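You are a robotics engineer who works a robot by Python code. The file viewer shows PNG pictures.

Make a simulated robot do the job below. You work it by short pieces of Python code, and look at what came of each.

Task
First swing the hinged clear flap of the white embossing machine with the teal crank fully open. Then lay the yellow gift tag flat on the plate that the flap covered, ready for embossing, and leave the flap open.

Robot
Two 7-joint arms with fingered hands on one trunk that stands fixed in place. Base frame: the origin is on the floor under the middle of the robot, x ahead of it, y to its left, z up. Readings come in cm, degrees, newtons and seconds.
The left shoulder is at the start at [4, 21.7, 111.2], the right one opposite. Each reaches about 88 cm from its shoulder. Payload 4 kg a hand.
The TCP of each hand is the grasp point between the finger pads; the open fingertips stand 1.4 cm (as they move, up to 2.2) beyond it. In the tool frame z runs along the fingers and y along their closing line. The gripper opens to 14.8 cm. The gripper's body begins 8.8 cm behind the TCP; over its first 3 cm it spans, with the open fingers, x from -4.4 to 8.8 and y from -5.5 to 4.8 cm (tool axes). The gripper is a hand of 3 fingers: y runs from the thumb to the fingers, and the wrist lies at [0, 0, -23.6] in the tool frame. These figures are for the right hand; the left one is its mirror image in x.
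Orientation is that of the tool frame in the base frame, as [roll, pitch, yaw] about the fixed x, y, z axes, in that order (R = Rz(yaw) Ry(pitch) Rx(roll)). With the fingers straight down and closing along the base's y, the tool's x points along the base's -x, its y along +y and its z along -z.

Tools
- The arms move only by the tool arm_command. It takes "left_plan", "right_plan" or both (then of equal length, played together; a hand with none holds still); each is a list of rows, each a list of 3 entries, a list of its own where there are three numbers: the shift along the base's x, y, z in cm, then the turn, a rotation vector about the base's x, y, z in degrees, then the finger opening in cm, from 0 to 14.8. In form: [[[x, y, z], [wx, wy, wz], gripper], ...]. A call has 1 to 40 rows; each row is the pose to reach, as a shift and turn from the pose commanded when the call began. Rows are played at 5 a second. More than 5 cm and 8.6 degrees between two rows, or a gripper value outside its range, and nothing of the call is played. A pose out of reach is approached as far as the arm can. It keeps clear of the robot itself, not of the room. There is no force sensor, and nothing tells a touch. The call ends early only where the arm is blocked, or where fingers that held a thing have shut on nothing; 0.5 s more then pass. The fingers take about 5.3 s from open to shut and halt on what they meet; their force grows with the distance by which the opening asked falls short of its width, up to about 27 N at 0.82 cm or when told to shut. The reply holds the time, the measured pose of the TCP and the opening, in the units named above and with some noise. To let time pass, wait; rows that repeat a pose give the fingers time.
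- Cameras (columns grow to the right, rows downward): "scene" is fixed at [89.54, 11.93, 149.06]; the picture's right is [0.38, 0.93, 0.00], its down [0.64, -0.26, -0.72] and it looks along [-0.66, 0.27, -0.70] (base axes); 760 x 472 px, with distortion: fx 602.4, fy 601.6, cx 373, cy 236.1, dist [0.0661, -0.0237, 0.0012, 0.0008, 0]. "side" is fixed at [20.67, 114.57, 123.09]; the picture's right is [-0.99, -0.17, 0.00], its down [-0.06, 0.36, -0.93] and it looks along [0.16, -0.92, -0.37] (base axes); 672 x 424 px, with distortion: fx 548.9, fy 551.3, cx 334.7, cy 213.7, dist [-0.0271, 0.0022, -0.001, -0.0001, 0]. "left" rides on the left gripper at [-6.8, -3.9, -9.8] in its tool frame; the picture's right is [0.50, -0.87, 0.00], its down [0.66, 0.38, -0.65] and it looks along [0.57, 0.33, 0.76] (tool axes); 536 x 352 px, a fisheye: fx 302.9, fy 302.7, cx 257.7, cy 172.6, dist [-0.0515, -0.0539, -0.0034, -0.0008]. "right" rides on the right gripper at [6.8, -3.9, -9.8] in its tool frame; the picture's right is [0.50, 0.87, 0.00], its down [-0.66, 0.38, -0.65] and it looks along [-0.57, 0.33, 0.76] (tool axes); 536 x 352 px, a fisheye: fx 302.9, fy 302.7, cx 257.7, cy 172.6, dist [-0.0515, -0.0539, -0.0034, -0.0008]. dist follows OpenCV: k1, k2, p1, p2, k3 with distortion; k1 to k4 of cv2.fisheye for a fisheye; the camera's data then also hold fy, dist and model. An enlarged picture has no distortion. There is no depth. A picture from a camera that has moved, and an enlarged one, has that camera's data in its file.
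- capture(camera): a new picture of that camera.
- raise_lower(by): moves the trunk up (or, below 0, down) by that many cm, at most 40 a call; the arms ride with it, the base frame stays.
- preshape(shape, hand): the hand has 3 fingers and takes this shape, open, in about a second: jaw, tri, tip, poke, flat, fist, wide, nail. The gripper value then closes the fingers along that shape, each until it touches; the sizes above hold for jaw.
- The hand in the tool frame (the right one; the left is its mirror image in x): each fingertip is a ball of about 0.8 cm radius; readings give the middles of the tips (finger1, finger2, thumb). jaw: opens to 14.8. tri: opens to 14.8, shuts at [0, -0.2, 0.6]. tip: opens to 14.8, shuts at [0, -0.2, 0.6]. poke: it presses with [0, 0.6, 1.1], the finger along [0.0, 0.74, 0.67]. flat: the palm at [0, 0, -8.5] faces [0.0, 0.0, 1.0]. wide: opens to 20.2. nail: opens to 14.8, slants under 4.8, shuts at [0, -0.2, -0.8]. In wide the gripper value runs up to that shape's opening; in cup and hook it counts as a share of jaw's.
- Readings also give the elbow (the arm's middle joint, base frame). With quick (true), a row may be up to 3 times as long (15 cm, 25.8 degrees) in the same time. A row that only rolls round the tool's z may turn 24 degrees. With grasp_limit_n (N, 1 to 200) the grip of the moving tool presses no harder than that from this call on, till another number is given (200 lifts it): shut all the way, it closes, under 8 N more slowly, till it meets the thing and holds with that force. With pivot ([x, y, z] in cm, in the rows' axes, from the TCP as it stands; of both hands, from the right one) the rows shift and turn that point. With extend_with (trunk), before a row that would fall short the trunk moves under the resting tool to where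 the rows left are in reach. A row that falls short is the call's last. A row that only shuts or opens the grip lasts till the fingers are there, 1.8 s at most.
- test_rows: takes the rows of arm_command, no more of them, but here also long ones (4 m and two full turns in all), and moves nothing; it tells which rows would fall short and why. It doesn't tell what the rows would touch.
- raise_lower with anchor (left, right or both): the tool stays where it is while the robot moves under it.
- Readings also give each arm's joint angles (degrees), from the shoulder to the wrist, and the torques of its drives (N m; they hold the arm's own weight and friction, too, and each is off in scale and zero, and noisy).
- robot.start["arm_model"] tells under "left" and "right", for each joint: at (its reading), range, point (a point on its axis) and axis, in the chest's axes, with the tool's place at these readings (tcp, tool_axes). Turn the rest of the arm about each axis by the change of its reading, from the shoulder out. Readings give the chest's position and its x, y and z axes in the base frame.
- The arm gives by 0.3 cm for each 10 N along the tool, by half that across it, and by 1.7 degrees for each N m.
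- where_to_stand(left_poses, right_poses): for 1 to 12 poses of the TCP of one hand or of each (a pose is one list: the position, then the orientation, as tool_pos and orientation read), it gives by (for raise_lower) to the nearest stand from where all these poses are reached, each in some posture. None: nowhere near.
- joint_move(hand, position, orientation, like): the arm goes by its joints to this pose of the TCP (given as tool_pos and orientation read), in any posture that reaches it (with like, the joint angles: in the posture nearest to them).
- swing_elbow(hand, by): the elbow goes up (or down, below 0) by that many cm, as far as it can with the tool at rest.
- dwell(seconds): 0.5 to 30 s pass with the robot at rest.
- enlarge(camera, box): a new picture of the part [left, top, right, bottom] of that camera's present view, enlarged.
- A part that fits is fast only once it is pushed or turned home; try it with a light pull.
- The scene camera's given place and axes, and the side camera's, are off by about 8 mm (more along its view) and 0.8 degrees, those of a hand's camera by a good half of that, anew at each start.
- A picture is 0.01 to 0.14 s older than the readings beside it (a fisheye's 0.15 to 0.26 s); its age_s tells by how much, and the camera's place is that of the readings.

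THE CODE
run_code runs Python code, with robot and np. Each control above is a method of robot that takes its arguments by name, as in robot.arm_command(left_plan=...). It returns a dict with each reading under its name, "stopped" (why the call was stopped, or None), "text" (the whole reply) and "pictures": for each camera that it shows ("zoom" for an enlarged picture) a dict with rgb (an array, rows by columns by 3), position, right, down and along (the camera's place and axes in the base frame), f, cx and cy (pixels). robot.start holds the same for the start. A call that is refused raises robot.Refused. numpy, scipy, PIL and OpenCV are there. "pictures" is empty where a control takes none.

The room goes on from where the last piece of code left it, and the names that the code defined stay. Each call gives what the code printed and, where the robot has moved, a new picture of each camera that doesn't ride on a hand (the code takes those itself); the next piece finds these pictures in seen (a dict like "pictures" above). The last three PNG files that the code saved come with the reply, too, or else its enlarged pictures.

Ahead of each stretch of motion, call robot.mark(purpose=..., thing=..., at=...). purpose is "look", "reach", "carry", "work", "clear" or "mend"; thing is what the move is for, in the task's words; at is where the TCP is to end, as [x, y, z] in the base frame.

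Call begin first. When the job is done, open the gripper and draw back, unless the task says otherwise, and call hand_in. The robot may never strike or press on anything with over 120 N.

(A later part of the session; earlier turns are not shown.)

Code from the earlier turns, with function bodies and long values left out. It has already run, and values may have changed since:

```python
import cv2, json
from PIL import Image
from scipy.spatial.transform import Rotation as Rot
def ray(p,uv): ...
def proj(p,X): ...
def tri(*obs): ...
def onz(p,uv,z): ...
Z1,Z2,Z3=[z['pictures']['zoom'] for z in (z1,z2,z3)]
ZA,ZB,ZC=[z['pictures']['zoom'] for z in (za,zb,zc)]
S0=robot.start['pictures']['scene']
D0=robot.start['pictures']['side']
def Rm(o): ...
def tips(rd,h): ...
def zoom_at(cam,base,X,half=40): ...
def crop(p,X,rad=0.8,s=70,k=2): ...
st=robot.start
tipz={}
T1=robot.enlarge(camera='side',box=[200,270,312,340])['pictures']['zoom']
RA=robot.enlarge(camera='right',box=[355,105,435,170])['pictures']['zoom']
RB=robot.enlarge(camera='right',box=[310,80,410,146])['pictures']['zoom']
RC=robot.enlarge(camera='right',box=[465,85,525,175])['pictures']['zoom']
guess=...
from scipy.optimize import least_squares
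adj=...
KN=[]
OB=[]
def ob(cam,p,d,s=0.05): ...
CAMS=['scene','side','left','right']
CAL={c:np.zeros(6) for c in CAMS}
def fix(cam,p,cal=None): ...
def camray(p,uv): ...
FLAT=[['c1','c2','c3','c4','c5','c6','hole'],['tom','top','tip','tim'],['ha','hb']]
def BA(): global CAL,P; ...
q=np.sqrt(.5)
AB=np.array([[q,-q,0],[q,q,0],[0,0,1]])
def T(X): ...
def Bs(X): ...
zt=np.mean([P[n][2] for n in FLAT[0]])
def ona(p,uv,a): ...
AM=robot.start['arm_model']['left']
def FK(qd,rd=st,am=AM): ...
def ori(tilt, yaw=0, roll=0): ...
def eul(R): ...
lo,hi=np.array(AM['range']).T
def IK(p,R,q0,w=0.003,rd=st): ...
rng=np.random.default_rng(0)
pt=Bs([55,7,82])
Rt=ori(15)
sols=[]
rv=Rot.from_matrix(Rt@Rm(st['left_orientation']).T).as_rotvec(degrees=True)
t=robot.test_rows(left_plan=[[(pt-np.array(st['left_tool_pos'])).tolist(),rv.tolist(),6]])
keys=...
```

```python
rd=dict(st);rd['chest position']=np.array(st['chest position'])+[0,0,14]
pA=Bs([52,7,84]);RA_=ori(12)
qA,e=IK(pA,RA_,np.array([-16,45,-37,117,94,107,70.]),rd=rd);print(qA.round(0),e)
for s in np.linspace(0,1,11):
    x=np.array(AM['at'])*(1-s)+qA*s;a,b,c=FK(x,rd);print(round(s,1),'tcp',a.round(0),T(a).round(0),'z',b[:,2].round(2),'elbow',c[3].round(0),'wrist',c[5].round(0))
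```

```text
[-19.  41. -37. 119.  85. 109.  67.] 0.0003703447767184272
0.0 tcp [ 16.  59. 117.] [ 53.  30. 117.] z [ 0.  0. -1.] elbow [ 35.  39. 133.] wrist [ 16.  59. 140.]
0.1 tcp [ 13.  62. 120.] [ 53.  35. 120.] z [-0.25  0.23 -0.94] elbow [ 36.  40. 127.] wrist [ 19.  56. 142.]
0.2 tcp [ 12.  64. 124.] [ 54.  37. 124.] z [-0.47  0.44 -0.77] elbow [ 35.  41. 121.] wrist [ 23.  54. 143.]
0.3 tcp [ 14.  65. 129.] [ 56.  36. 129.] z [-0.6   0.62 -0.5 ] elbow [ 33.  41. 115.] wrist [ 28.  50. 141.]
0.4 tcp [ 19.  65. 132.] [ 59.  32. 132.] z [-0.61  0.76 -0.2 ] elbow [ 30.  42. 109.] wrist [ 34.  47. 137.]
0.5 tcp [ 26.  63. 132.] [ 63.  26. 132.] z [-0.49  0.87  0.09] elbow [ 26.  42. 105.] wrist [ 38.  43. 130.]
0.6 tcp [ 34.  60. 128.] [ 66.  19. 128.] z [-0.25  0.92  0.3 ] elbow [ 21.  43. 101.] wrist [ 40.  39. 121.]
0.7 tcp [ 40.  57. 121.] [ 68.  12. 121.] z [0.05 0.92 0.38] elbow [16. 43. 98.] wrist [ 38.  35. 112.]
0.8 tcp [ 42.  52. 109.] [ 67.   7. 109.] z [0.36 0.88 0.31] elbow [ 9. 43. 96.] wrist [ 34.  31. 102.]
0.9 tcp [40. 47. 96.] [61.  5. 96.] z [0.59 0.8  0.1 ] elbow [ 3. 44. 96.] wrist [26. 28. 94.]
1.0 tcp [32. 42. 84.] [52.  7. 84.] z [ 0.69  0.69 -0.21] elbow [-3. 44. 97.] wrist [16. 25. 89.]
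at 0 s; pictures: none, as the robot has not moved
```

```python
pA=Bs([54,7,83.5])
robot.mark(purpose='reach',thing='hinged clear flap of the embossing machine',at=pA.round(1).tolist())
rr=robot.raise_lower(by=14);print(rr['stopped'],rr['chest position'])
qA,e=IK(pA,RA_,qA,rd=rd)
rr=robot.joint_move(hand='left',position=pA.tolist(),orientation=eul(RA_),like=qA.tolist());print(rr['text'])
L1=robot.capture(camera='left')['pictures']['left'];Image.fromarray(L1['rgb']).resize((1072,704)).save('l.png')
```

```text
None [0.54, 0.34, 125.26]
t: 8.2
left_tool_pos: [33.19, 43.14, 83.47]
left_orientation: [-101.9, 0.0, -45.1]
left_gripper_width: 14.78
left_shape: jaw
left_fingertips: [[-7.05, 4.07, 0.63], [7.12, 4.05, 0.6], [-0.03, -8.15, 0.6]]
left_joint angles: [-18.7, 41.8, -35.0, 118.0, 88.0, 105.9, 69.0]
left_joint torques: [0.72, 8.26, 2.52, 5.57, -0.88, -0.16, 0.14]
left_elbow: [-2.94, 44.64, 97.52]
right_tool_pos: [44.53, 8.07, 118.02]
right_orientation: [-179.9, -0.2, -179.9]
right_gripper_width: 14.78
right_shape: jaw
right_fingertips: [[7.11, 4.11, 0.64], [-7.17, 4.07, 0.61], [0.04, -8.24, 0.51]]
right_joint angles: [108.7, 0.7, -84.5, 82.7, -113.4, 120.8, 132.8]
right_joint torques: [17.3, 2.38, 6.15, -2.01, -0.04, -0.11, -0.06]
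right_elbow: [38.51, -19.1, 137.32]
trunk travel left (down, up): [-42.2, 8.4]
chest position: [0.39, 0.27, 125.08]
chest axes: [[1.0, 0.0, -0.0031], [0.0, 1.0, -0.0017], [0.0031, 0.0017, 1.0]]
at 8 s; pictures: scene, side, l.png
```

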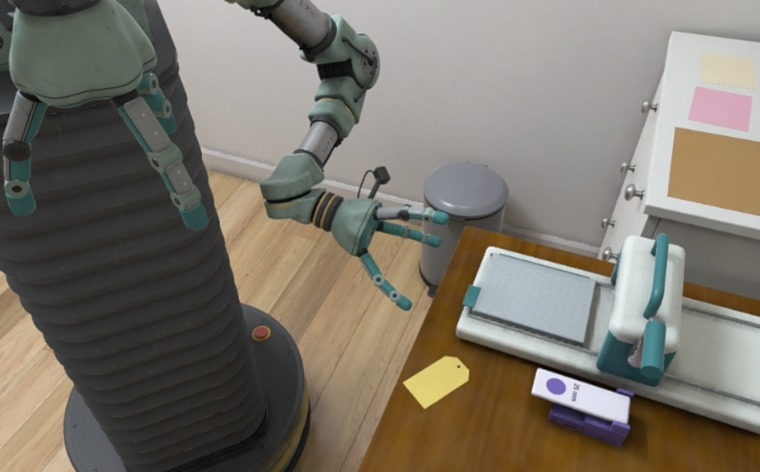

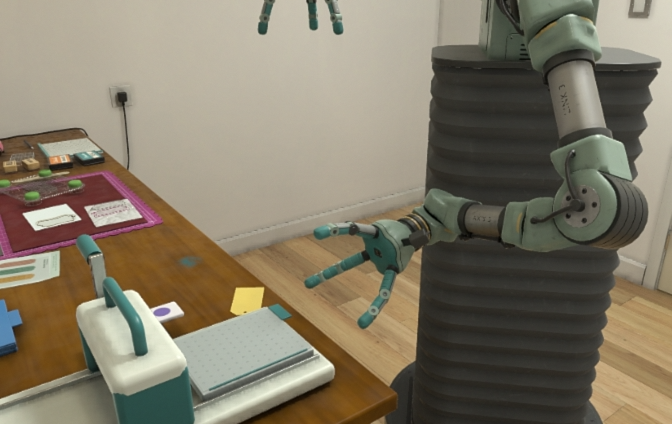

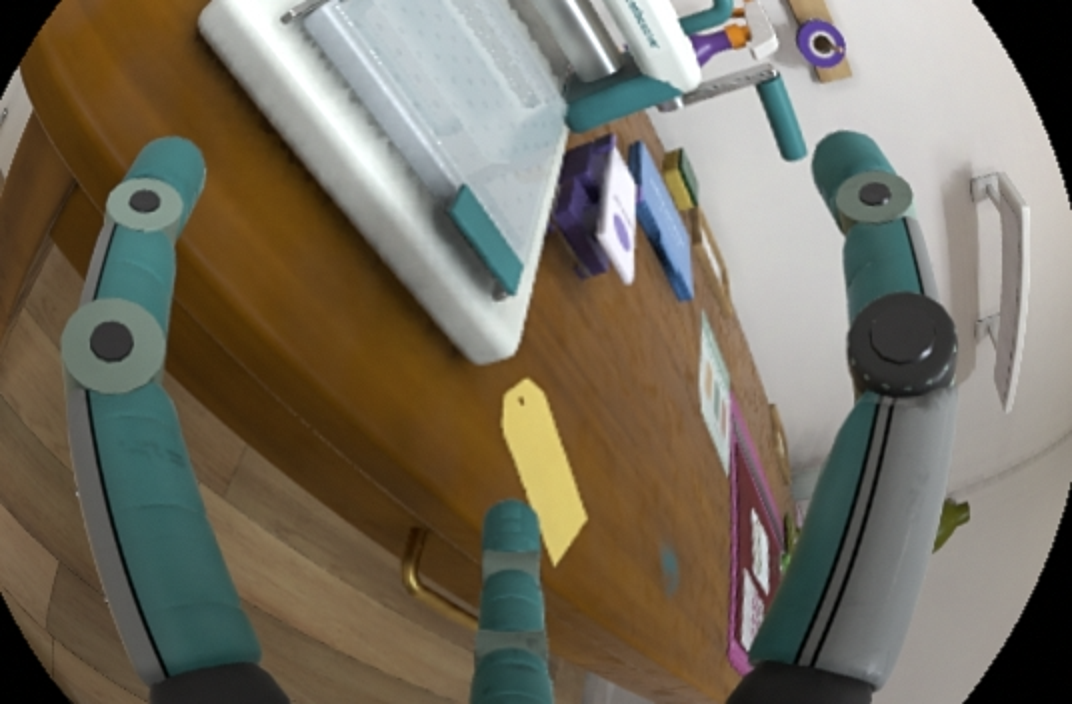

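```python
rA=rr
def zm(cam,box): return robot.enlarge(camera=cam,box=box)['pictures']['zoom']
LA=zm('left',[200,80,290,170]);LB=zm('left',[225,185,325,285]);LC=zm('left',[180,240,280,340])
Image.fromarray(np.hstack([LA['rgb'],LB['rgb']])).save('a.png');print(LA['rgb'].shape,LB['rgb'].shape)
Image.fromarray(LC['rgb']).save('b.png')
def tipshots(rd,cams=(('scene',S0),('side',D0)),fn='tips.png'):
    out=[];ims=[]
    for cam,base in cams:
        for i,X in enumerate(tips(rd,'left')):
            p=zoom_at(cam,base,X,39 if cam=='scene' else 35)
            uv=proj(fix(cam,p),X)[0];d=(X-p['position'])@p['along']
            out.append((cam,p,uv,X))
            M=np.array([[2,0,160-2*uv[0]],[0,2,160-2*uv[1]]]);im=cv2.warpAffine(p['rgb'],M,(320,320),flags=cv2.INTER_CUBIC)
            cv2.circle(im,(160,160),int(2*0.9*p['f']/d),(255,0,0),1,cv2.LINE_AA);ims.append(im)
    Image.fromarray(np.vstack([np.hstack(ims[i:i+3]) for i in range(0,len(ims),3)])).save(fn);return out
tsA=tipshots(rA)
```

```text
(536, 536, 3) (536, 536, 3)
at 8 s; pictures: a.png, b.png, tips.png
```

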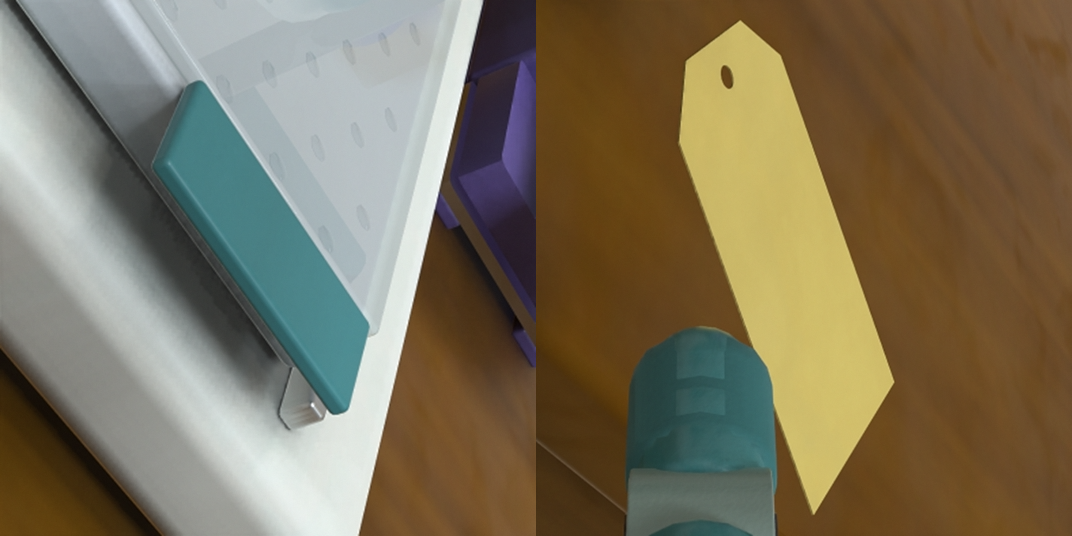

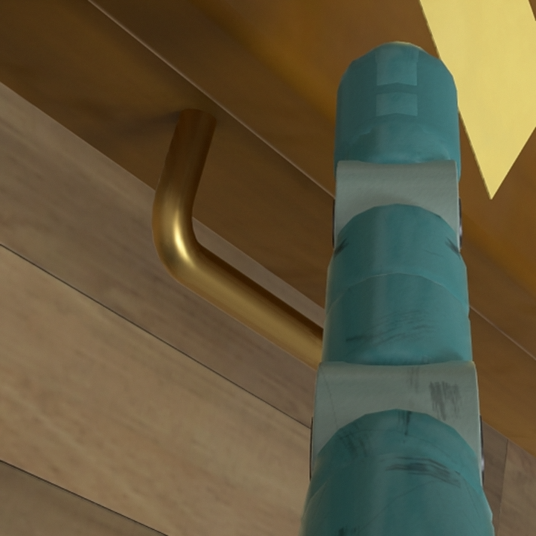

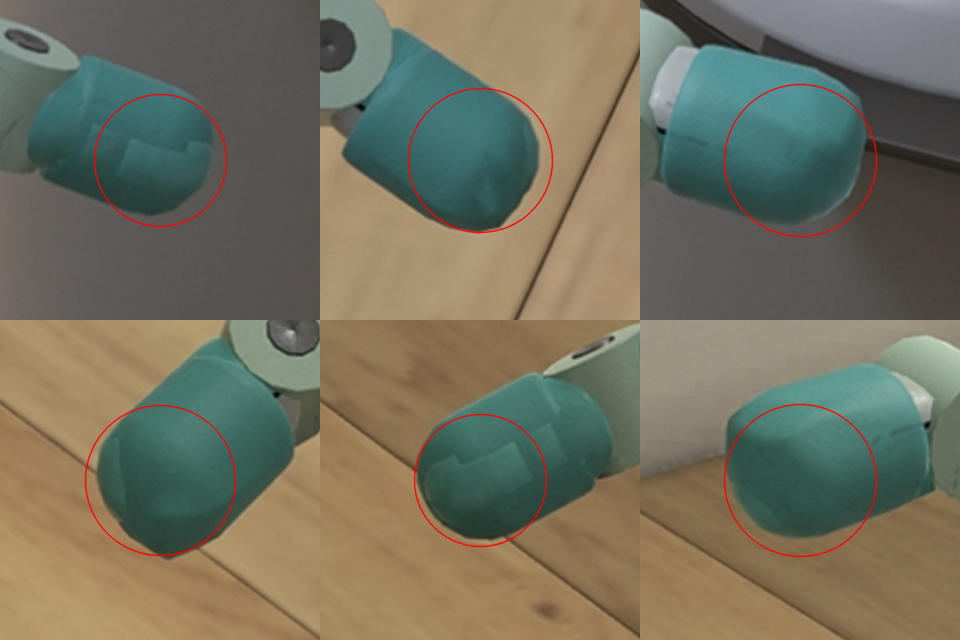

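```python
for (cam,p,uv,X),o in zip(tsA,[(-6,-8),(-6,-2),(-2,-12),(6,0),(-2,-6),(-6,-14)]): KN.append((cam,p,uv+np.array(o)/2,X,0.1))
ob('left',LB,dict(c1=(815-536,513),c2=(894.5-536,381),c3=(781-536,55),c4=(740-536,20),c5=(686.5-536,60),c6=(680-536,143),hole=(727-536,77)),0.06)
ob('left',LA,dict(top=(167,166),tom=(346,413),tim=(370,324),tip=(202,80)),0.07)
ob('left',LC,dict(hdl=(178,255),hdlb=(197,117)),0.2);ob('right',RB,dict(hdl=(337,197),hdlb=(342,262)),0.2)
KN.append(('left',LB,(702-536,396),tips(rA,'left')[1],0.1))
BA()
fLA=fix('left',LA);fZA=fix('scene',ZA)
print('rail2 top',T(tri((fLA,(322,417)),(fZA,(250,378)))[0]),'rail2 bottom +b',ona(fLA,(278,413),62.4),'rail2 bottom -b',T(tri((fLA,(290,430)),(fZA,(251,389)))[0]))
print('tab lower',ona(fLA,(152,168),61.3),ona(fLA,(332,414),61.3))
print('plate bottom',ona(fLA,(100,113),63.0),ona(fLA,(40,35),63.0))
print('plate top edge',ona(fLA,(135,20),63.0),ona(fLA,(160,20),63.0))
print('base bottom edge',ona(fLA,(80,443),61.5))
fZB=fix('side',ZB)
print('side rail bottom',ona(fZB,(451,294),62.4),'plate',ona(fZB,(423,253),63.0),ona(fZB,(414,243),63.0))
print('flap corners',[T(onz(fix('scene',Z1),p,79.7)) for p in [(211,88),(476,155),(444,320),(154,235)]])
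```

```text
rms 0.36 max 1.59
{'scene': [0.14, -0.07, 0.79, -0.16, -0.1, -0.16], 'side': [-0.03, -0.17, 0.31, 0.18, 0.18, -1.1], 'left': [0.02, 0.1, 0.3, 0.2, -0.33, -0.35], 'right': [0.27, -0.03, -0.11, -0.06, -0.2, -0.15]}
c1 [47.48 32.99 75.12] ab [ 56.9  -10.25  75.12] sd [0.06 0.06 0.06]
c2 [52.34 34.03 75.12] ab [ 61.07 -12.94  75.12] sd [0.07 0.06 0.07]
c3 [50.7  41.64 75.12] ab [65.29 -6.4  75.12] sd [0.07 0.07 0.07]
c4 [49.27 42.55 75.11] ab [64.93 -4.75 75.11] sd [0.07 0.06 0.07]
c5 [46.75 42.01 75.11] ab [62.76 -3.36 75.11] sd [0.07 0.07 0.07]
c6 [45.84 40.55 75.11] ab [61.08 -3.74 75.11] sd [0.07 0.06 0.07]
hole [48.19 41.49 75.11] ab [63.41 -4.74 75.11] sd [0.06 0.06 0.06]
tom [41.37 45.37 79.67] ab [61.33  2.83 79.67] sd [0.06 0.06 0.06]
top [38.46 48.29 79.67] ab [61.34  6.95 79.67] sd [0.06 0.06 0.06]
tip [39.62 49.51 79.68] ab [63.02  7.   79.68] sd [0.06 0.07 0.06]
tim [42.54 46.61 79.69] ab [63.04  2.87 79.69] sd [0.06 0.06 0.06]
ha [34.49 55.95 79.57] ab [63.95 15.18 79.57] sd [0.06 0.07 0.07]
rail [32.92 55.38 78.55] ab [62.44 15.88 78.55] sd [0.06 0.07 0.07]
hb [44.29 65.78 79.59] ab [77.83 15.2  79.59] sd [0.1  0.12 0.08]
hdl [45.46 32.94 67.52] ab [55.44 -8.85 67.52] sd [0.21 0.17 0.27]
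hdlb [47.52 35.56 67.06] ab [58.75 -8.46 67.06] sd [0.22 0.18 0.28]
rail2 top [62.46  2.07 78.56] rail2 bottom +b [62.4   2.44 78.08] rail2 bottom -b [62.51  2.05 78.01]
tab lower [61.3   6.97 79.46] [61.3   2.91 79.49]
plate bottom [63.    7.15 78.23] [63.    8.35 78.2 ]
plate top edge [63.    8.01 79.41] [63.    7.88 79.69]
base bottom edge [61.5   3.62 75.76]
side rail bottom [62.4  15.8  77.93] plate [63.  15.3 79.3] [63.   14.83 79.37]
flap corners [array([63.04, 14.81, 79.7 ]), array([78.73, 15.17, 79.7 ]), array([78.76,  2.54, 79.7 ]), array([62.93,  2.4 , 79.7 ])]
at 8 s; pictures: none, as the robot has not moved
```

```python
from scipy.interpolate import PchipInterpolator
CMD=dict(p=pA.copy(),R=RA_.copy(),g=14.8)
def mkrows(poses):
    return [[(Bs(p)-CMD['p']).round(3).tolist(),Rot.from_matrix(R@CMD['R'].T).as_rotvec(degrees=True).round(3).tolist(),float(np.clip(g,0,14.8))] for p,R,g in poses]
def path(wps):
    # wps: (rows, tcp in table frame, R, opening); one smooth curve through all
    ts=np.cumsum([0]+[w[0] for w in wps])
    Y=[np.r_[CMD['p']@AB,0,0,0,CMD['g']]]+[np.r_[w[1],Rot.from_matrix(w[2]@CMD['R'].T).as_rotvec(),w[3]] for w in wps]
    f=PchipInterpolator(ts,np.array(Y))
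    return [(y[:3],Rot.from_rotvec(y[3:6]).as_matrix()@CMD['R'],y[6]) for y in f(np.arange(1,ts[-1]+1))]
def show(r):
    print('stopped',r['stopped'],'t',r['t'],'tcp',T(r['left_tool_pos']),'cmd',T(CMD['p']),'ori',r['left_orientation'],eul(CMD['R']),'g',r['left_gripper_width'])
    print(' tips tool',r['left_fingertips'],'table',T(tips(r,'left')).tolist());print(' q',r['left_joint angles'],'tau',r['left_joint torques'],'chest',r['chest position'])
def play(poses,**kw):
    global rr
    rr=robot.arm_command(left_plan=mkrows(poses),**kw)
    CMD.update(p=Bs(poses[-1][0]),R=poses[-1][1],g=poses[-1][2]);show(rr)
    if rr['stopped'] or 'short' in rr['text']: print(rr['text'])
    return rr
def tcp_for(X,R,tip): return np.array(X,float)-(R@np.array(tip))@AB
R12=ori(12)
g1=5.0;tip1=[0.866*3.3,1.65,0.6]
pB=tcp_for([59.4,4.7,78.6],R12,tip1)
robot.mark(purpose='reach',thing='tab of the hinged clear flap',at=Bs(pB).round(1).tolist())
ps=path([(15,pB,R12,g1)]);ps=[(p,R,g1) for p,R,g in ps]
play(ps);print(rr['pictures'].keys())
def look(boxS=None,boxD=None,boxL=None):
    global VS,VD,VL
    VL=robot.capture(camera='left')['pictures']['left'] if boxL is None else zm('left',boxL)
    im=Image.fromarray(VL['rgb']);(im.resize((1072,704),Image.LANCZOS) if boxL is None else im).save('l.png')
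    if boxS: VS=zm('scene',boxS);Image.fromarray(VS['rgb']).save('s.png')
    if boxD: VD=zm('side',boxD);Image.fromarray(VD['rgb']).save('d.png')
look([380,230,560,342],[220,250,400,364])
```

```text
stopped None t 11.5 tcp [58.99  7.47 80.42] cmd [59.16  7.56 80.34] ori [-101.8, 0.1, -45.1] [-102.0, 0.0, -45.0] g 4.93
 tips tool [[-2.77, 1.58, 0.59], [2.89, 1.71, 0.59], [-0.07, -3.31, 0.59]] table [[59.25, 10.25, 78.76], [59.22, 4.59, 78.62], [60.25, 7.54, 83.54]]
 q [-12.9, 44.5, -37.0, 106.8, 95.6, 98.8, 79.9] tau [2.41, 9.11, 2.77, 4.36, -0.63, -0.21, 0.16] chest [0.41, 0.29, 125.08]
dict_keys([])
at 11 s; pictures: scene, side, l.png, s.png, d.png
```

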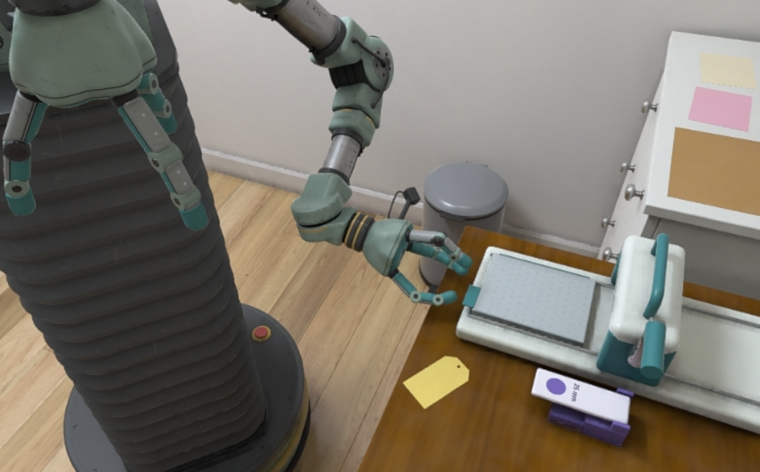

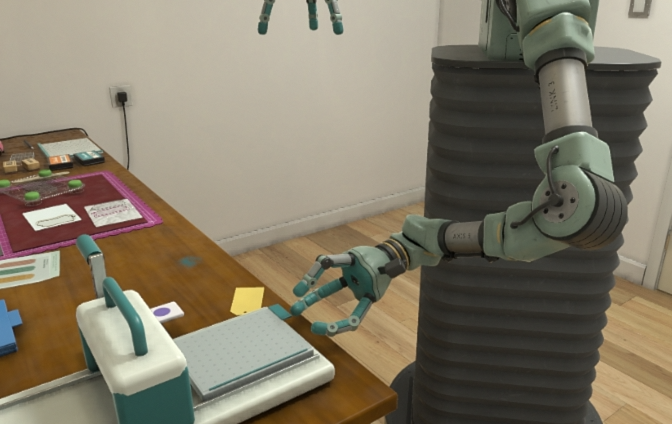

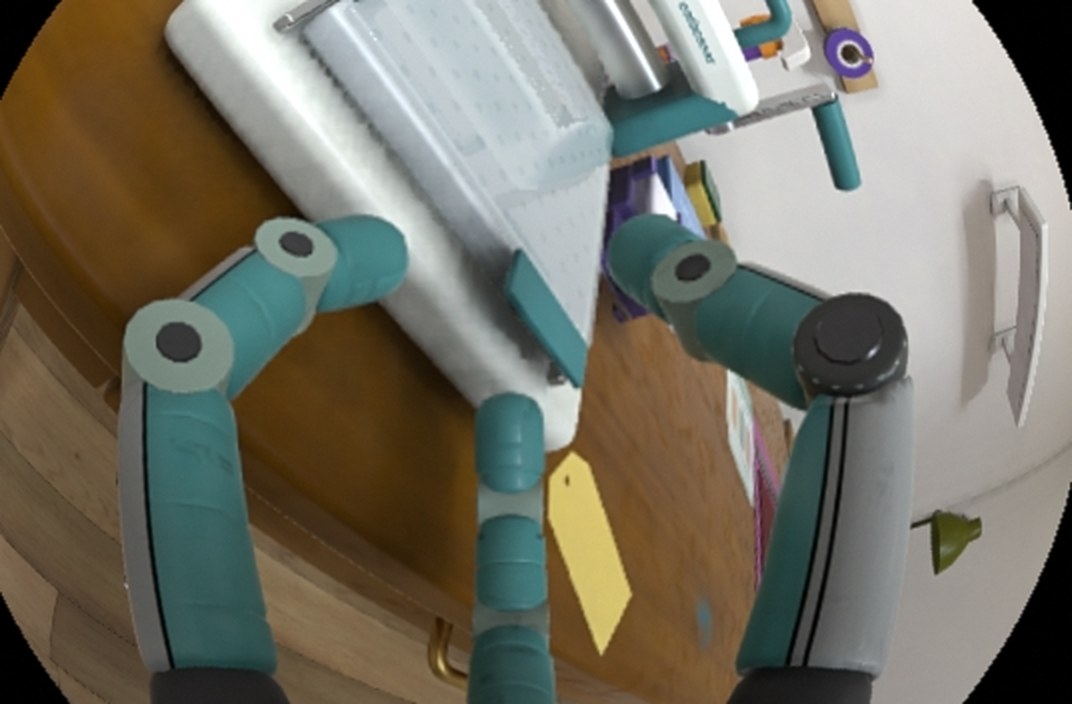

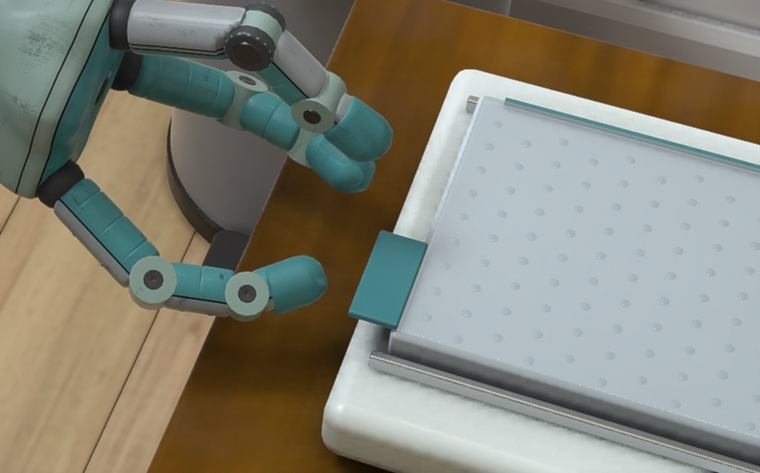

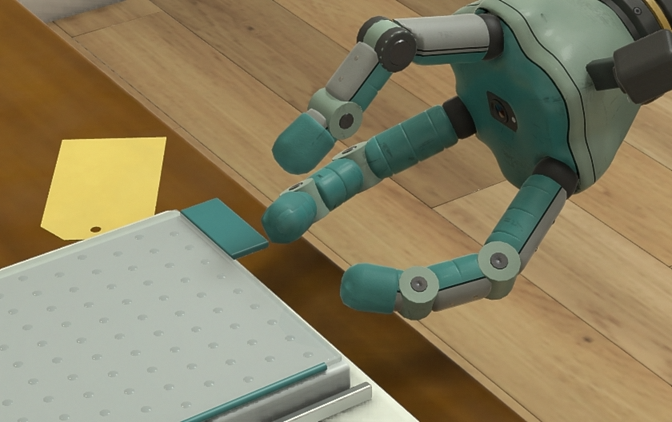

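```python
rB=rr;VSB,VDB=VS,VD
def totool(X,r): return ((np.array(X)-np.array(r['left_tool_pos']))@Rm(r['left_orientation'])).round(2)
tipF=np.array([2.89,1.71,0.59])
HB,HZ=15.19,79.58
def f1(th,a,rho=10.5,d=1.0):
    t=np.radians(th);return [a,HB-rho*np.cos(t)-d*np.sin(t),HZ+rho*np.sin(t)-d*np.cos(t)]
pts=[[59.9,4.7,78.6],[60.5,4.7,78.6],[60.95,4.7,78.68],[61.35,4.7,78.92],[61.7,4.7,79.3],[61.95,4.7,79.8],f1(11,62.05),f1(17,62.1),f1(24,62.2),f1(31,62.45),f1(38,62.7),f1(45,62.9),f1(50,63.0)]
ps=[(tcp_for(X,R12,tipF),R12,g1) for X in pts]
robot.mark(purpose='work',thing='hinged clear flap',at=Bs(ps[-1][0]).round(1).tolist())
play(ps)
look([400,190,620,350],[170,230,400,400])
```

```text
stopped None t 14.5 tcp [62.75 10.62 88.84] cmd [62.78 10.56 88.78] ori [-101.9, 0.0, -45.1] [-102.0, 0.0, -45.0] g 4.94
 tips tool [[-2.83, 1.62, 0.6], [2.79, 1.7, 0.63], [-0.07, -3.31, 0.59]] table [[63.01, 13.45, 87.13], [63.01, 7.83, 87.05], [64.01, 10.69, 91.96]]
 q [-16.1, 58.6, -30.8, 120.6, 104.9, 103.5, 75.3] tau [2.1, 12.44, 4.23, 4.49, -0.71, -0.07, 0.07] chest [0.43, 0.34, 125.16]
at 14 s; pictures: scene, side, l.png, s.png, d.png
```

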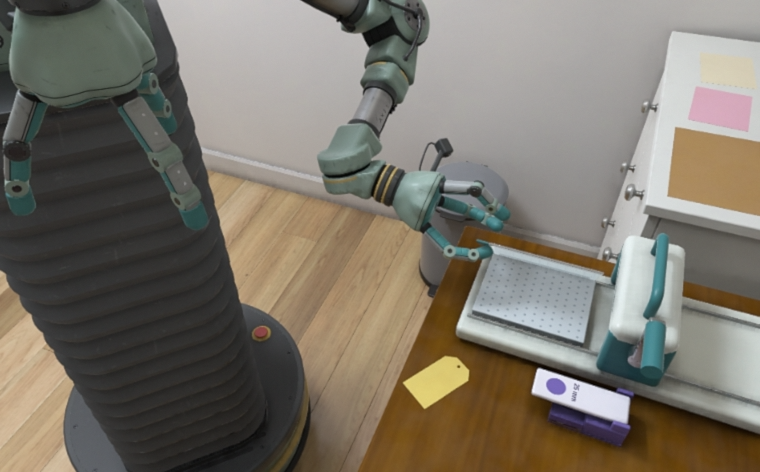

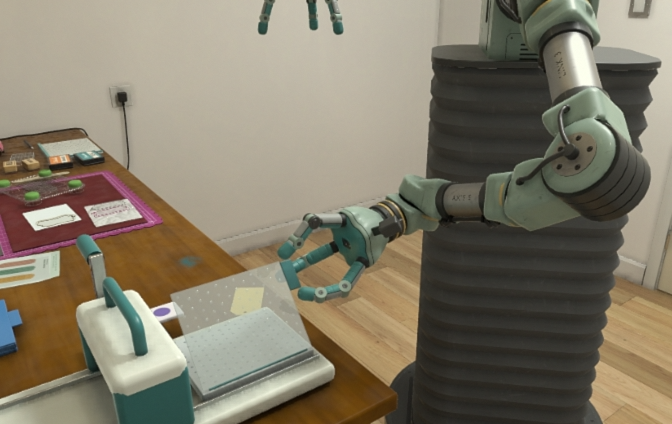

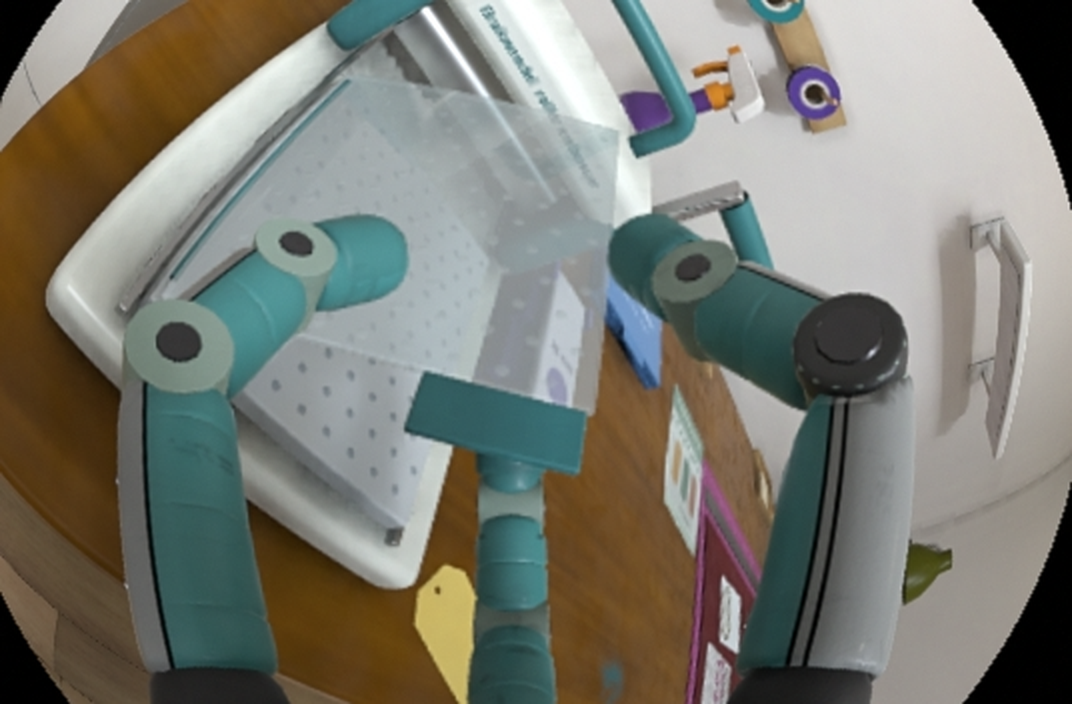

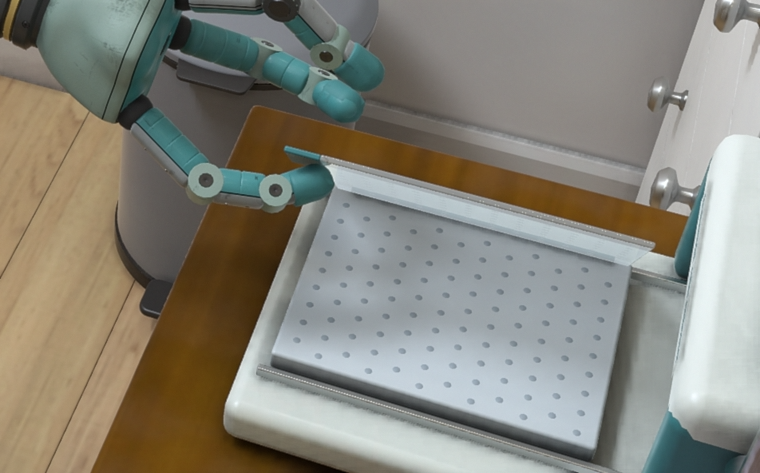

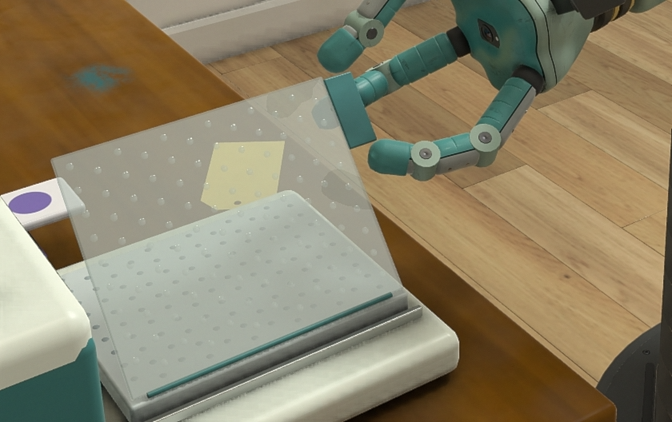

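```python
def flapang(cam,p,uv,a=61.33):
    X=ona(fix(cam,p),uv,a);return round(np.degrees(np.arctan2(X[2]-HZ,HB-X[1])),1),round(np.hypot(X[2]-HZ,HB-X[1]),2)
print(flapang('scene',VS,(286,146)),flapang('side',VD,(349,72)),flapang('left',VL,(580/2,472/2)))
print('plate',[T(onz(fix('scene',VS),uv,79.42)) for uv in [(272,352),(597,449),(631,268)]],T(tri((fix('scene',VS),(273,353)),(fix('side',VD),(291,191)))[0]))
pts=[f1(th,63.0,rho) for th,rho in [(55,10.4),(62,10.3),(69,10.2),(76,10.1),(83,10.0),(89,9.9),(93,9.8),(96,9.8)]]
ps=[(tcp_for(X,R12,tipF),R12,g1) for X in pts]
robot.mark(purpose='work',thing='hinged clear flap',at=Bs(ps[-1][0]).round(1).tolist())
play(ps)
look([420,160,660,340],[170,230,420,400])
```

```text
(np.float64(50.2), np.float64(12.33)) (np.float64(48.9), np.float64(12.35)) (np.float64(50.8), np.float64(12.4))
plate [array([62.95,  2.67, 79.42]), array([78.86,  2.69, 79.42]), array([78.77, 15.05, 79.42])] [63.07  2.53 79.5 ]
stopped None t 16.4 tcp [62.91 18.07 91.3 ] cmd [62.78 18.11 91.23] ori [-101.8, 0.0, -45.2] [-102.0, 0.0, -45.0] g 4.93
 tips tool [[-2.83, 1.62, 0.6], [2.79, 1.7, 0.63], [-0.07, -3.31, 0.59]] table [[63.18, 20.9, 89.59], [63.17, 15.28, 89.51], [64.17, 18.13, 94.42]]
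 q [-31.8, 74.0, -27.4, 124.0, 104.9, 107.3, 90.9] tau [0.94, 12.98, 3.62, 3.28, -0.67, 0.11, 0.14] chest [0.42, 0.37, 125.16]
at 17 s; pictures: scene, side, l.png, s.png, d.png
```

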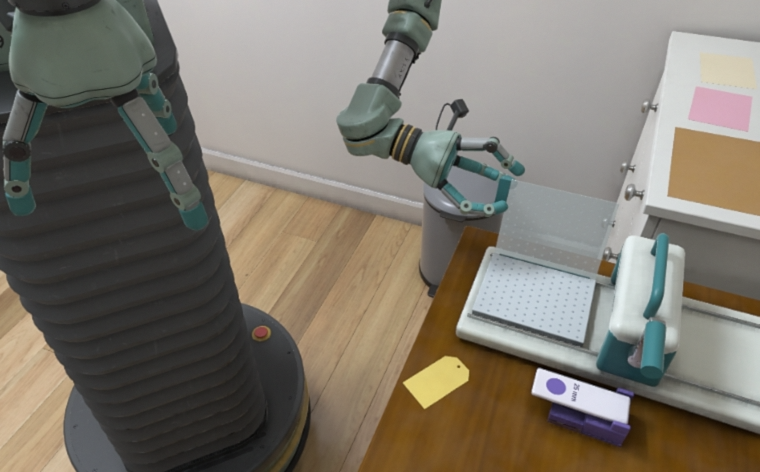

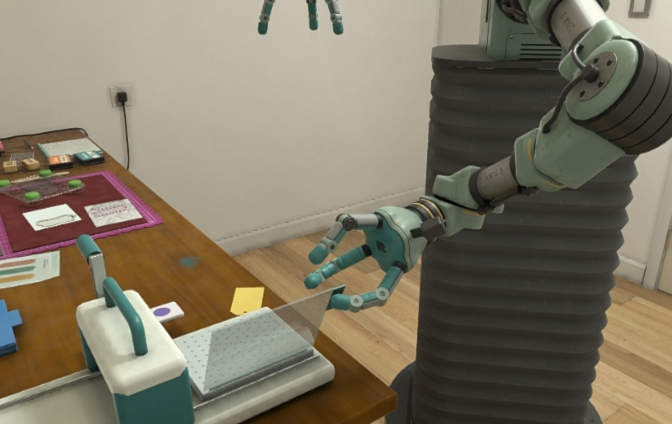

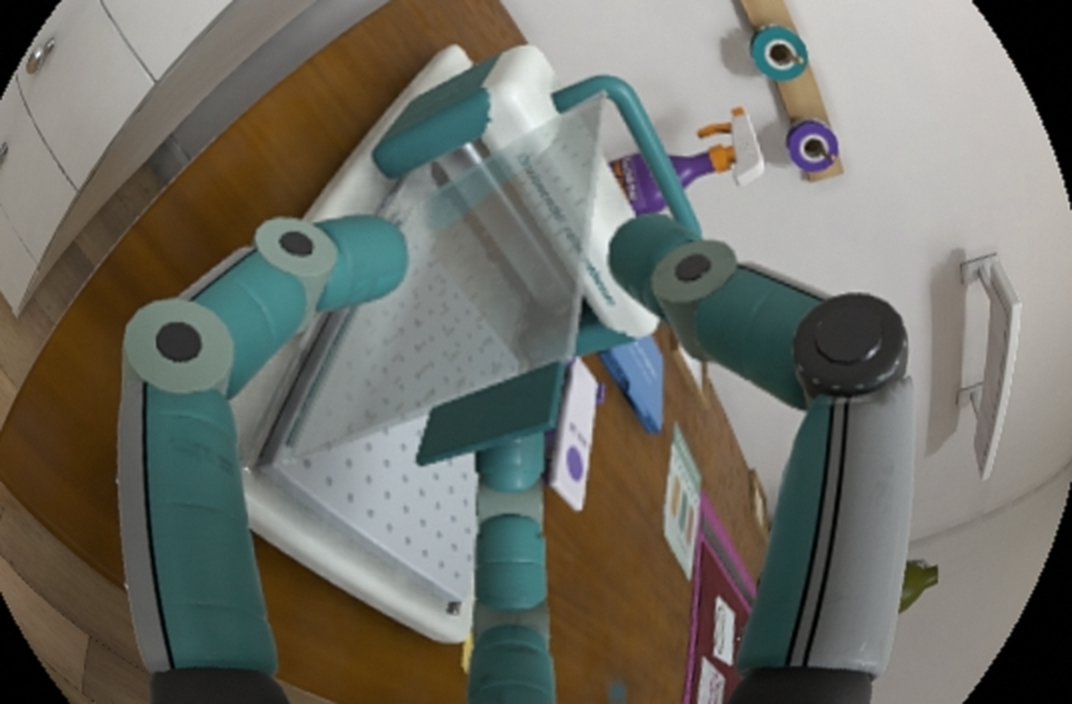

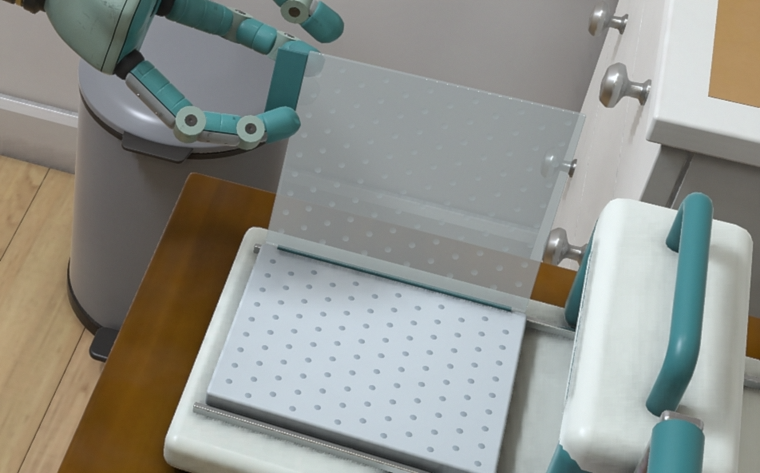

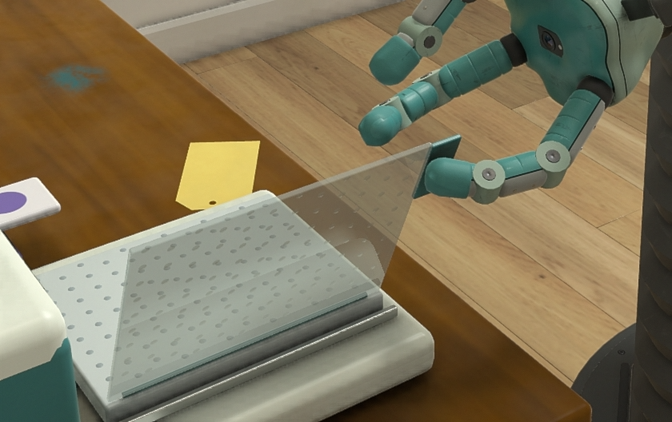

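```python
print(flapang('scene',VS,(279,47)),flapang('side',VD,(460,136)),flapang('left',VL,(550/2,430/2)))
look([420,160,660,340],[170,230,420,400])
```

```text
(np.float64(110.6), np.float64(12.36)) (np.float64(113.9), np.float64(12.1)) (np.float64(97.2), np.float64(12.29))
at 17 s; pictures: l.png, s.png, d.png
```

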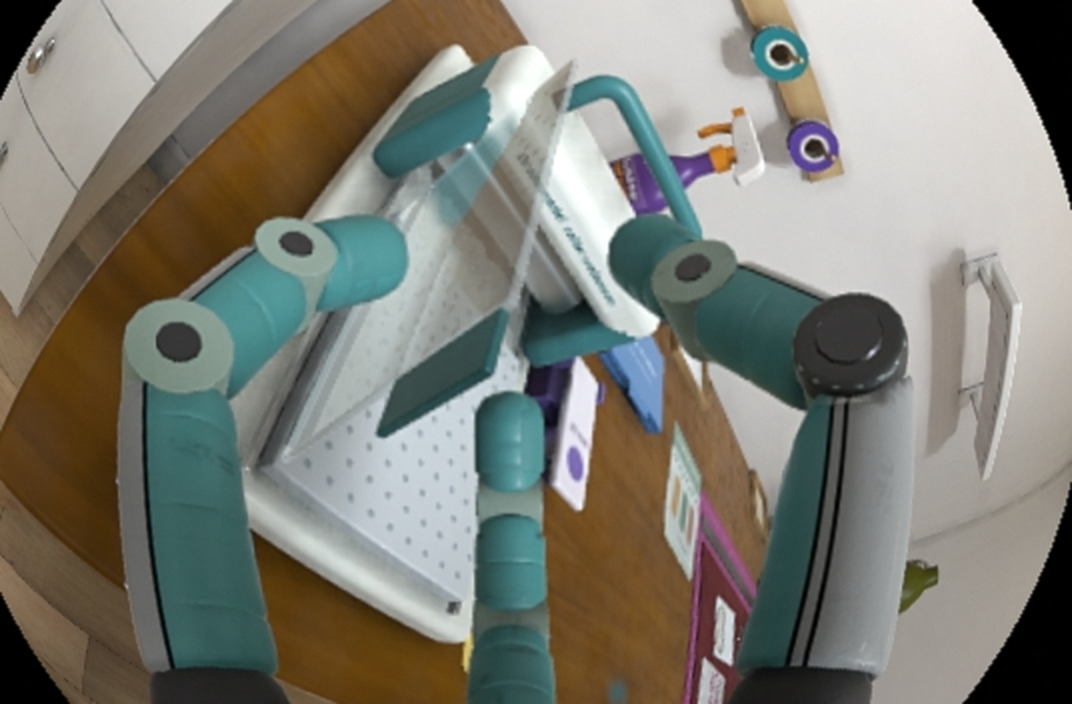

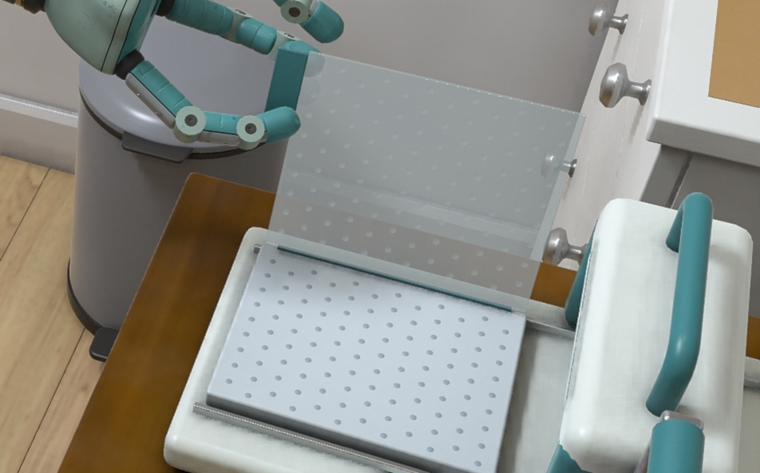

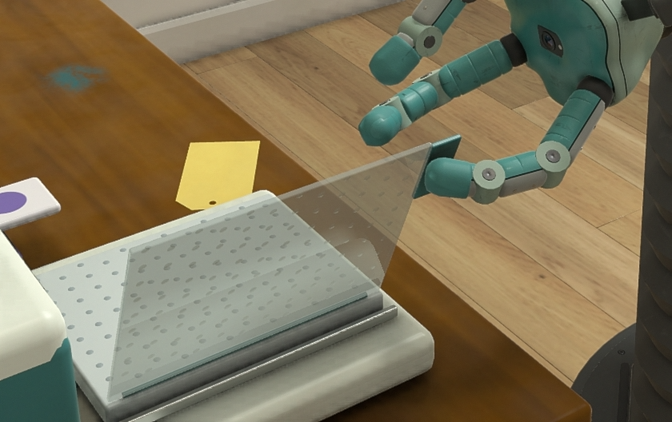

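```python
print(flapang('left',VL,(489/2,377/2)))
def ontool(p,uv,r,x):
    o,d=ray(p,uv);R=Rm(r['left_orientation']);o=(o-np.array(r['left_tool_pos']))@R;d=d@R;return (o+d*(x-o[0])/d[0]).round(2)
print('thumb g=4.9 scene',[ontool(fix('scene',VSB),uv,rB,1.0) for uv in [(249,48),(312,117)]],'side',[ontool(fix('side',VDB),uv,rB,-1.0) for uv in [(398,49),(346,121)]],'base',ontool(fix('side',VDB),(495,33),rB,0))
def onfinger(p,uv,r,i,off):
    o,d=ray(p,uv);R=Rm(r['left_orientation']);o=(o-np.array(r['left_tool_pos']))@R;d=d@R
    e=np.array([(-.866,.866,0)[i],(.5,.5,-1)[i],0]);n=np.cross([0,0,1],e)
    if n@o<0:n=-n
    X=o+d*(off-o@n)/(d@n);return round(X@e,2),round(X[2],2)
print('f0 g=4.9',[onfinger(fix('side',VDB),uv,rB,0,1.0) for uv in [(498,262),(419,285)]])
print('f0 g=4.9 cam',[onfinger(fix('left',VL),np.array(uv)/2,rr,0,1.0) for uv in [(178,342),(296,243)]])
print('f0 open cam',[onfinger(fix('left',L1),np.array(uv)/2,rA,0,1.0) for uv in [(111,342),(144,201)]])
print('punch',[T(tri((fix('scene',Z1),a),(fix('side',Z2),b))[0]) for a,b in [((324,390),(143,117)),((307,455),(118,86))]])
print('body',T(onz(fix('scene',Z1),(476,385),78)),T(onz(fix('scene',Z1),(516,160),78)))
```

```text
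(np.float64(106.1), np.float64(12.38))
thumb g=4.9 scene [array([ 1.  , -6.27, -4.41]), array([ 1.  , -4.34, -1.48])] side [array([-1.  , -6.09, -4.28]), array([-1.  , -4.26, -1.36])] base [ 0.   -3.68 -9.41]
f0 g=4.9 [(np.float64(5.79), np.float64(-4.18)), (np.float64(4.89), np.float64(-0.95))]
f0 g=4.9 cam [(np.float64(5.67), np.float64(-4.43)), (np.float64(4.8), np.float64(-1.32))]
f0 open cam [(np.float64(6.52), np.float64(-4.91)), (np.float64(7.65), np.float64(-1.88))]
punch [array([73.77, -3.82, 79.19]), array([73.72, -7.9 , 79.15])]
body [81.12  0.33 78.  ] [81.16 17.37 78.  ]
at 17 s; pictures: none, as the robot has not moved
```

```python
print(VL['age_s'],VS['age_s'],VD['age_s'])
rr=robot.dwell(seconds=0.5);show(rr)
look([420,160,660,340],[170,230,420,400])
```

```text
0.183 0.12 0.101
stopped None t 17.5 tcp [62.93 18.12 91.31] cmd [62.78 18.11 91.23] ori [-101.9, 0.1, -45.1] [-102.0, 0.0, -45.0] g 4.94
 tips tool [[-2.83, 1.62, 0.6], [2.79, 1.7, 0.63], [-0.07, -3.31, 0.59]] table [[63.18, 20.96, 89.61], [63.19, 15.34, 89.51], [64.19, 18.19, 94.43]]
 q [-31.9, 74.1, -27.3, 124.0, 105.0, 107.4, 90.9] tau [1.06, 12.69, 3.45, 3.25, -0.7, 0.03, 0.14] chest [0.42, 0.36, 125.16]
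at 18 s; pictures: scene, side, l.png, s.png, d.png
```

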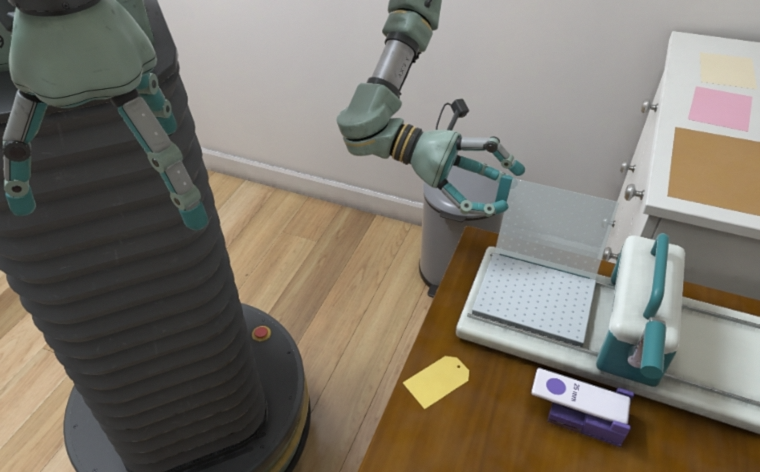

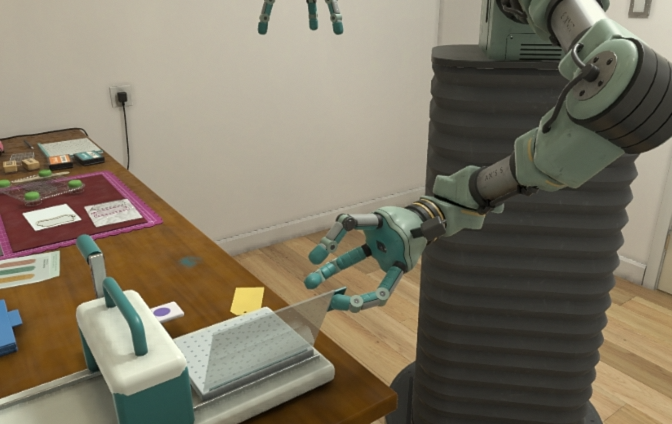

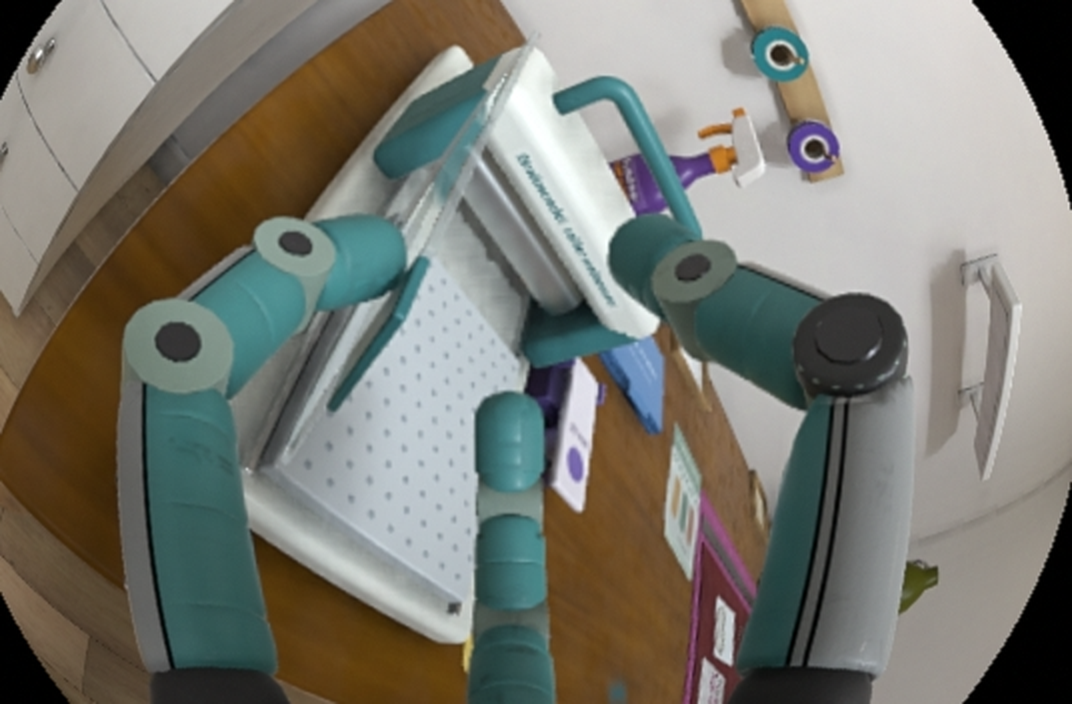

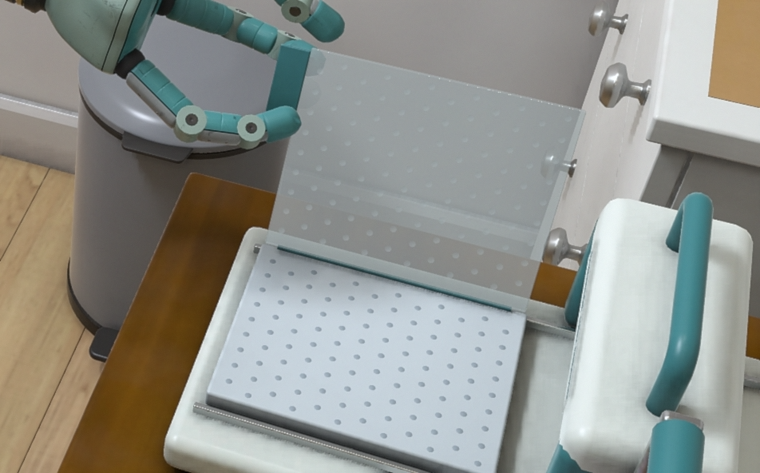

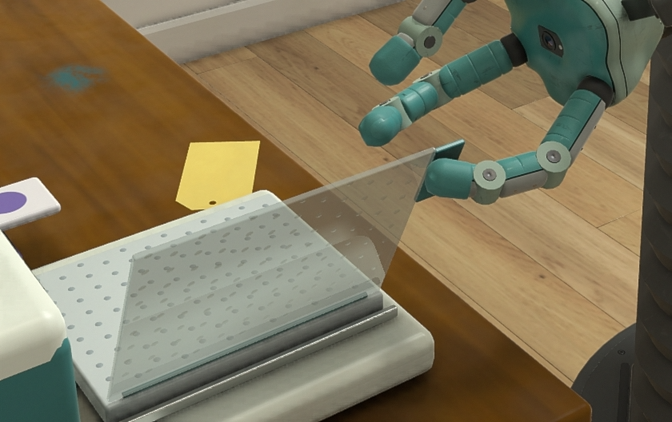

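```python
print(flapang('scene',VS,(282,43)),flapang('side',VD,(464,141)),flapang('left',VL,(397/2,318/2)))
tip0=np.array([-2.83,1.62,0.6])
pts=[f1(th,62.9,rho,d=-1.0) for th,rho in [(117,11.4),(121,11.3),(125,11.2),(128,11.1),(129.5,11.1)]]
ps=[(tcp_for(X,R12,tip0),R12,g1) for X in pts]
robot.mark(purpose='work',thing='hinged clear flap',at=Bs(ps[-1][0]).round(1).tolist())
play(ps)
look([420,160,660,340],[170,230,420,400])
```

```text
(np.float64(115.4), np.float64(12.36)) (np.float64(115.6), np.float64(12.12)) (np.float64(115.8), np.float64(12.38))
stopped None t 18.9 tcp [62.61 19.98 89.16] cmd [62.65 20.19 89.22] ori [-101.8, 0.1, -45.1] [-102.0, 0.0, -45.0] g 4.93
 tips tool [[-2.83, 1.62, 0.6], [2.79, 1.7, 0.63], [-0.07, -3.31, 0.59]] table [[62.87, 22.82, 87.46], [62.87, 17.2, 87.36], [63.86, 20.05, 92.28]]
 q [-33.6, 73.2, -28.8, 119.6, 103.5, 104.8, 96.7] tau [0.64, 12.17, 3.11, 3.22, -0.53, 0.02, 0.18] chest [0.41, 0.37, 125.16]
at 19 s; pictures: scene, side, l.png, s.png, d.png
```

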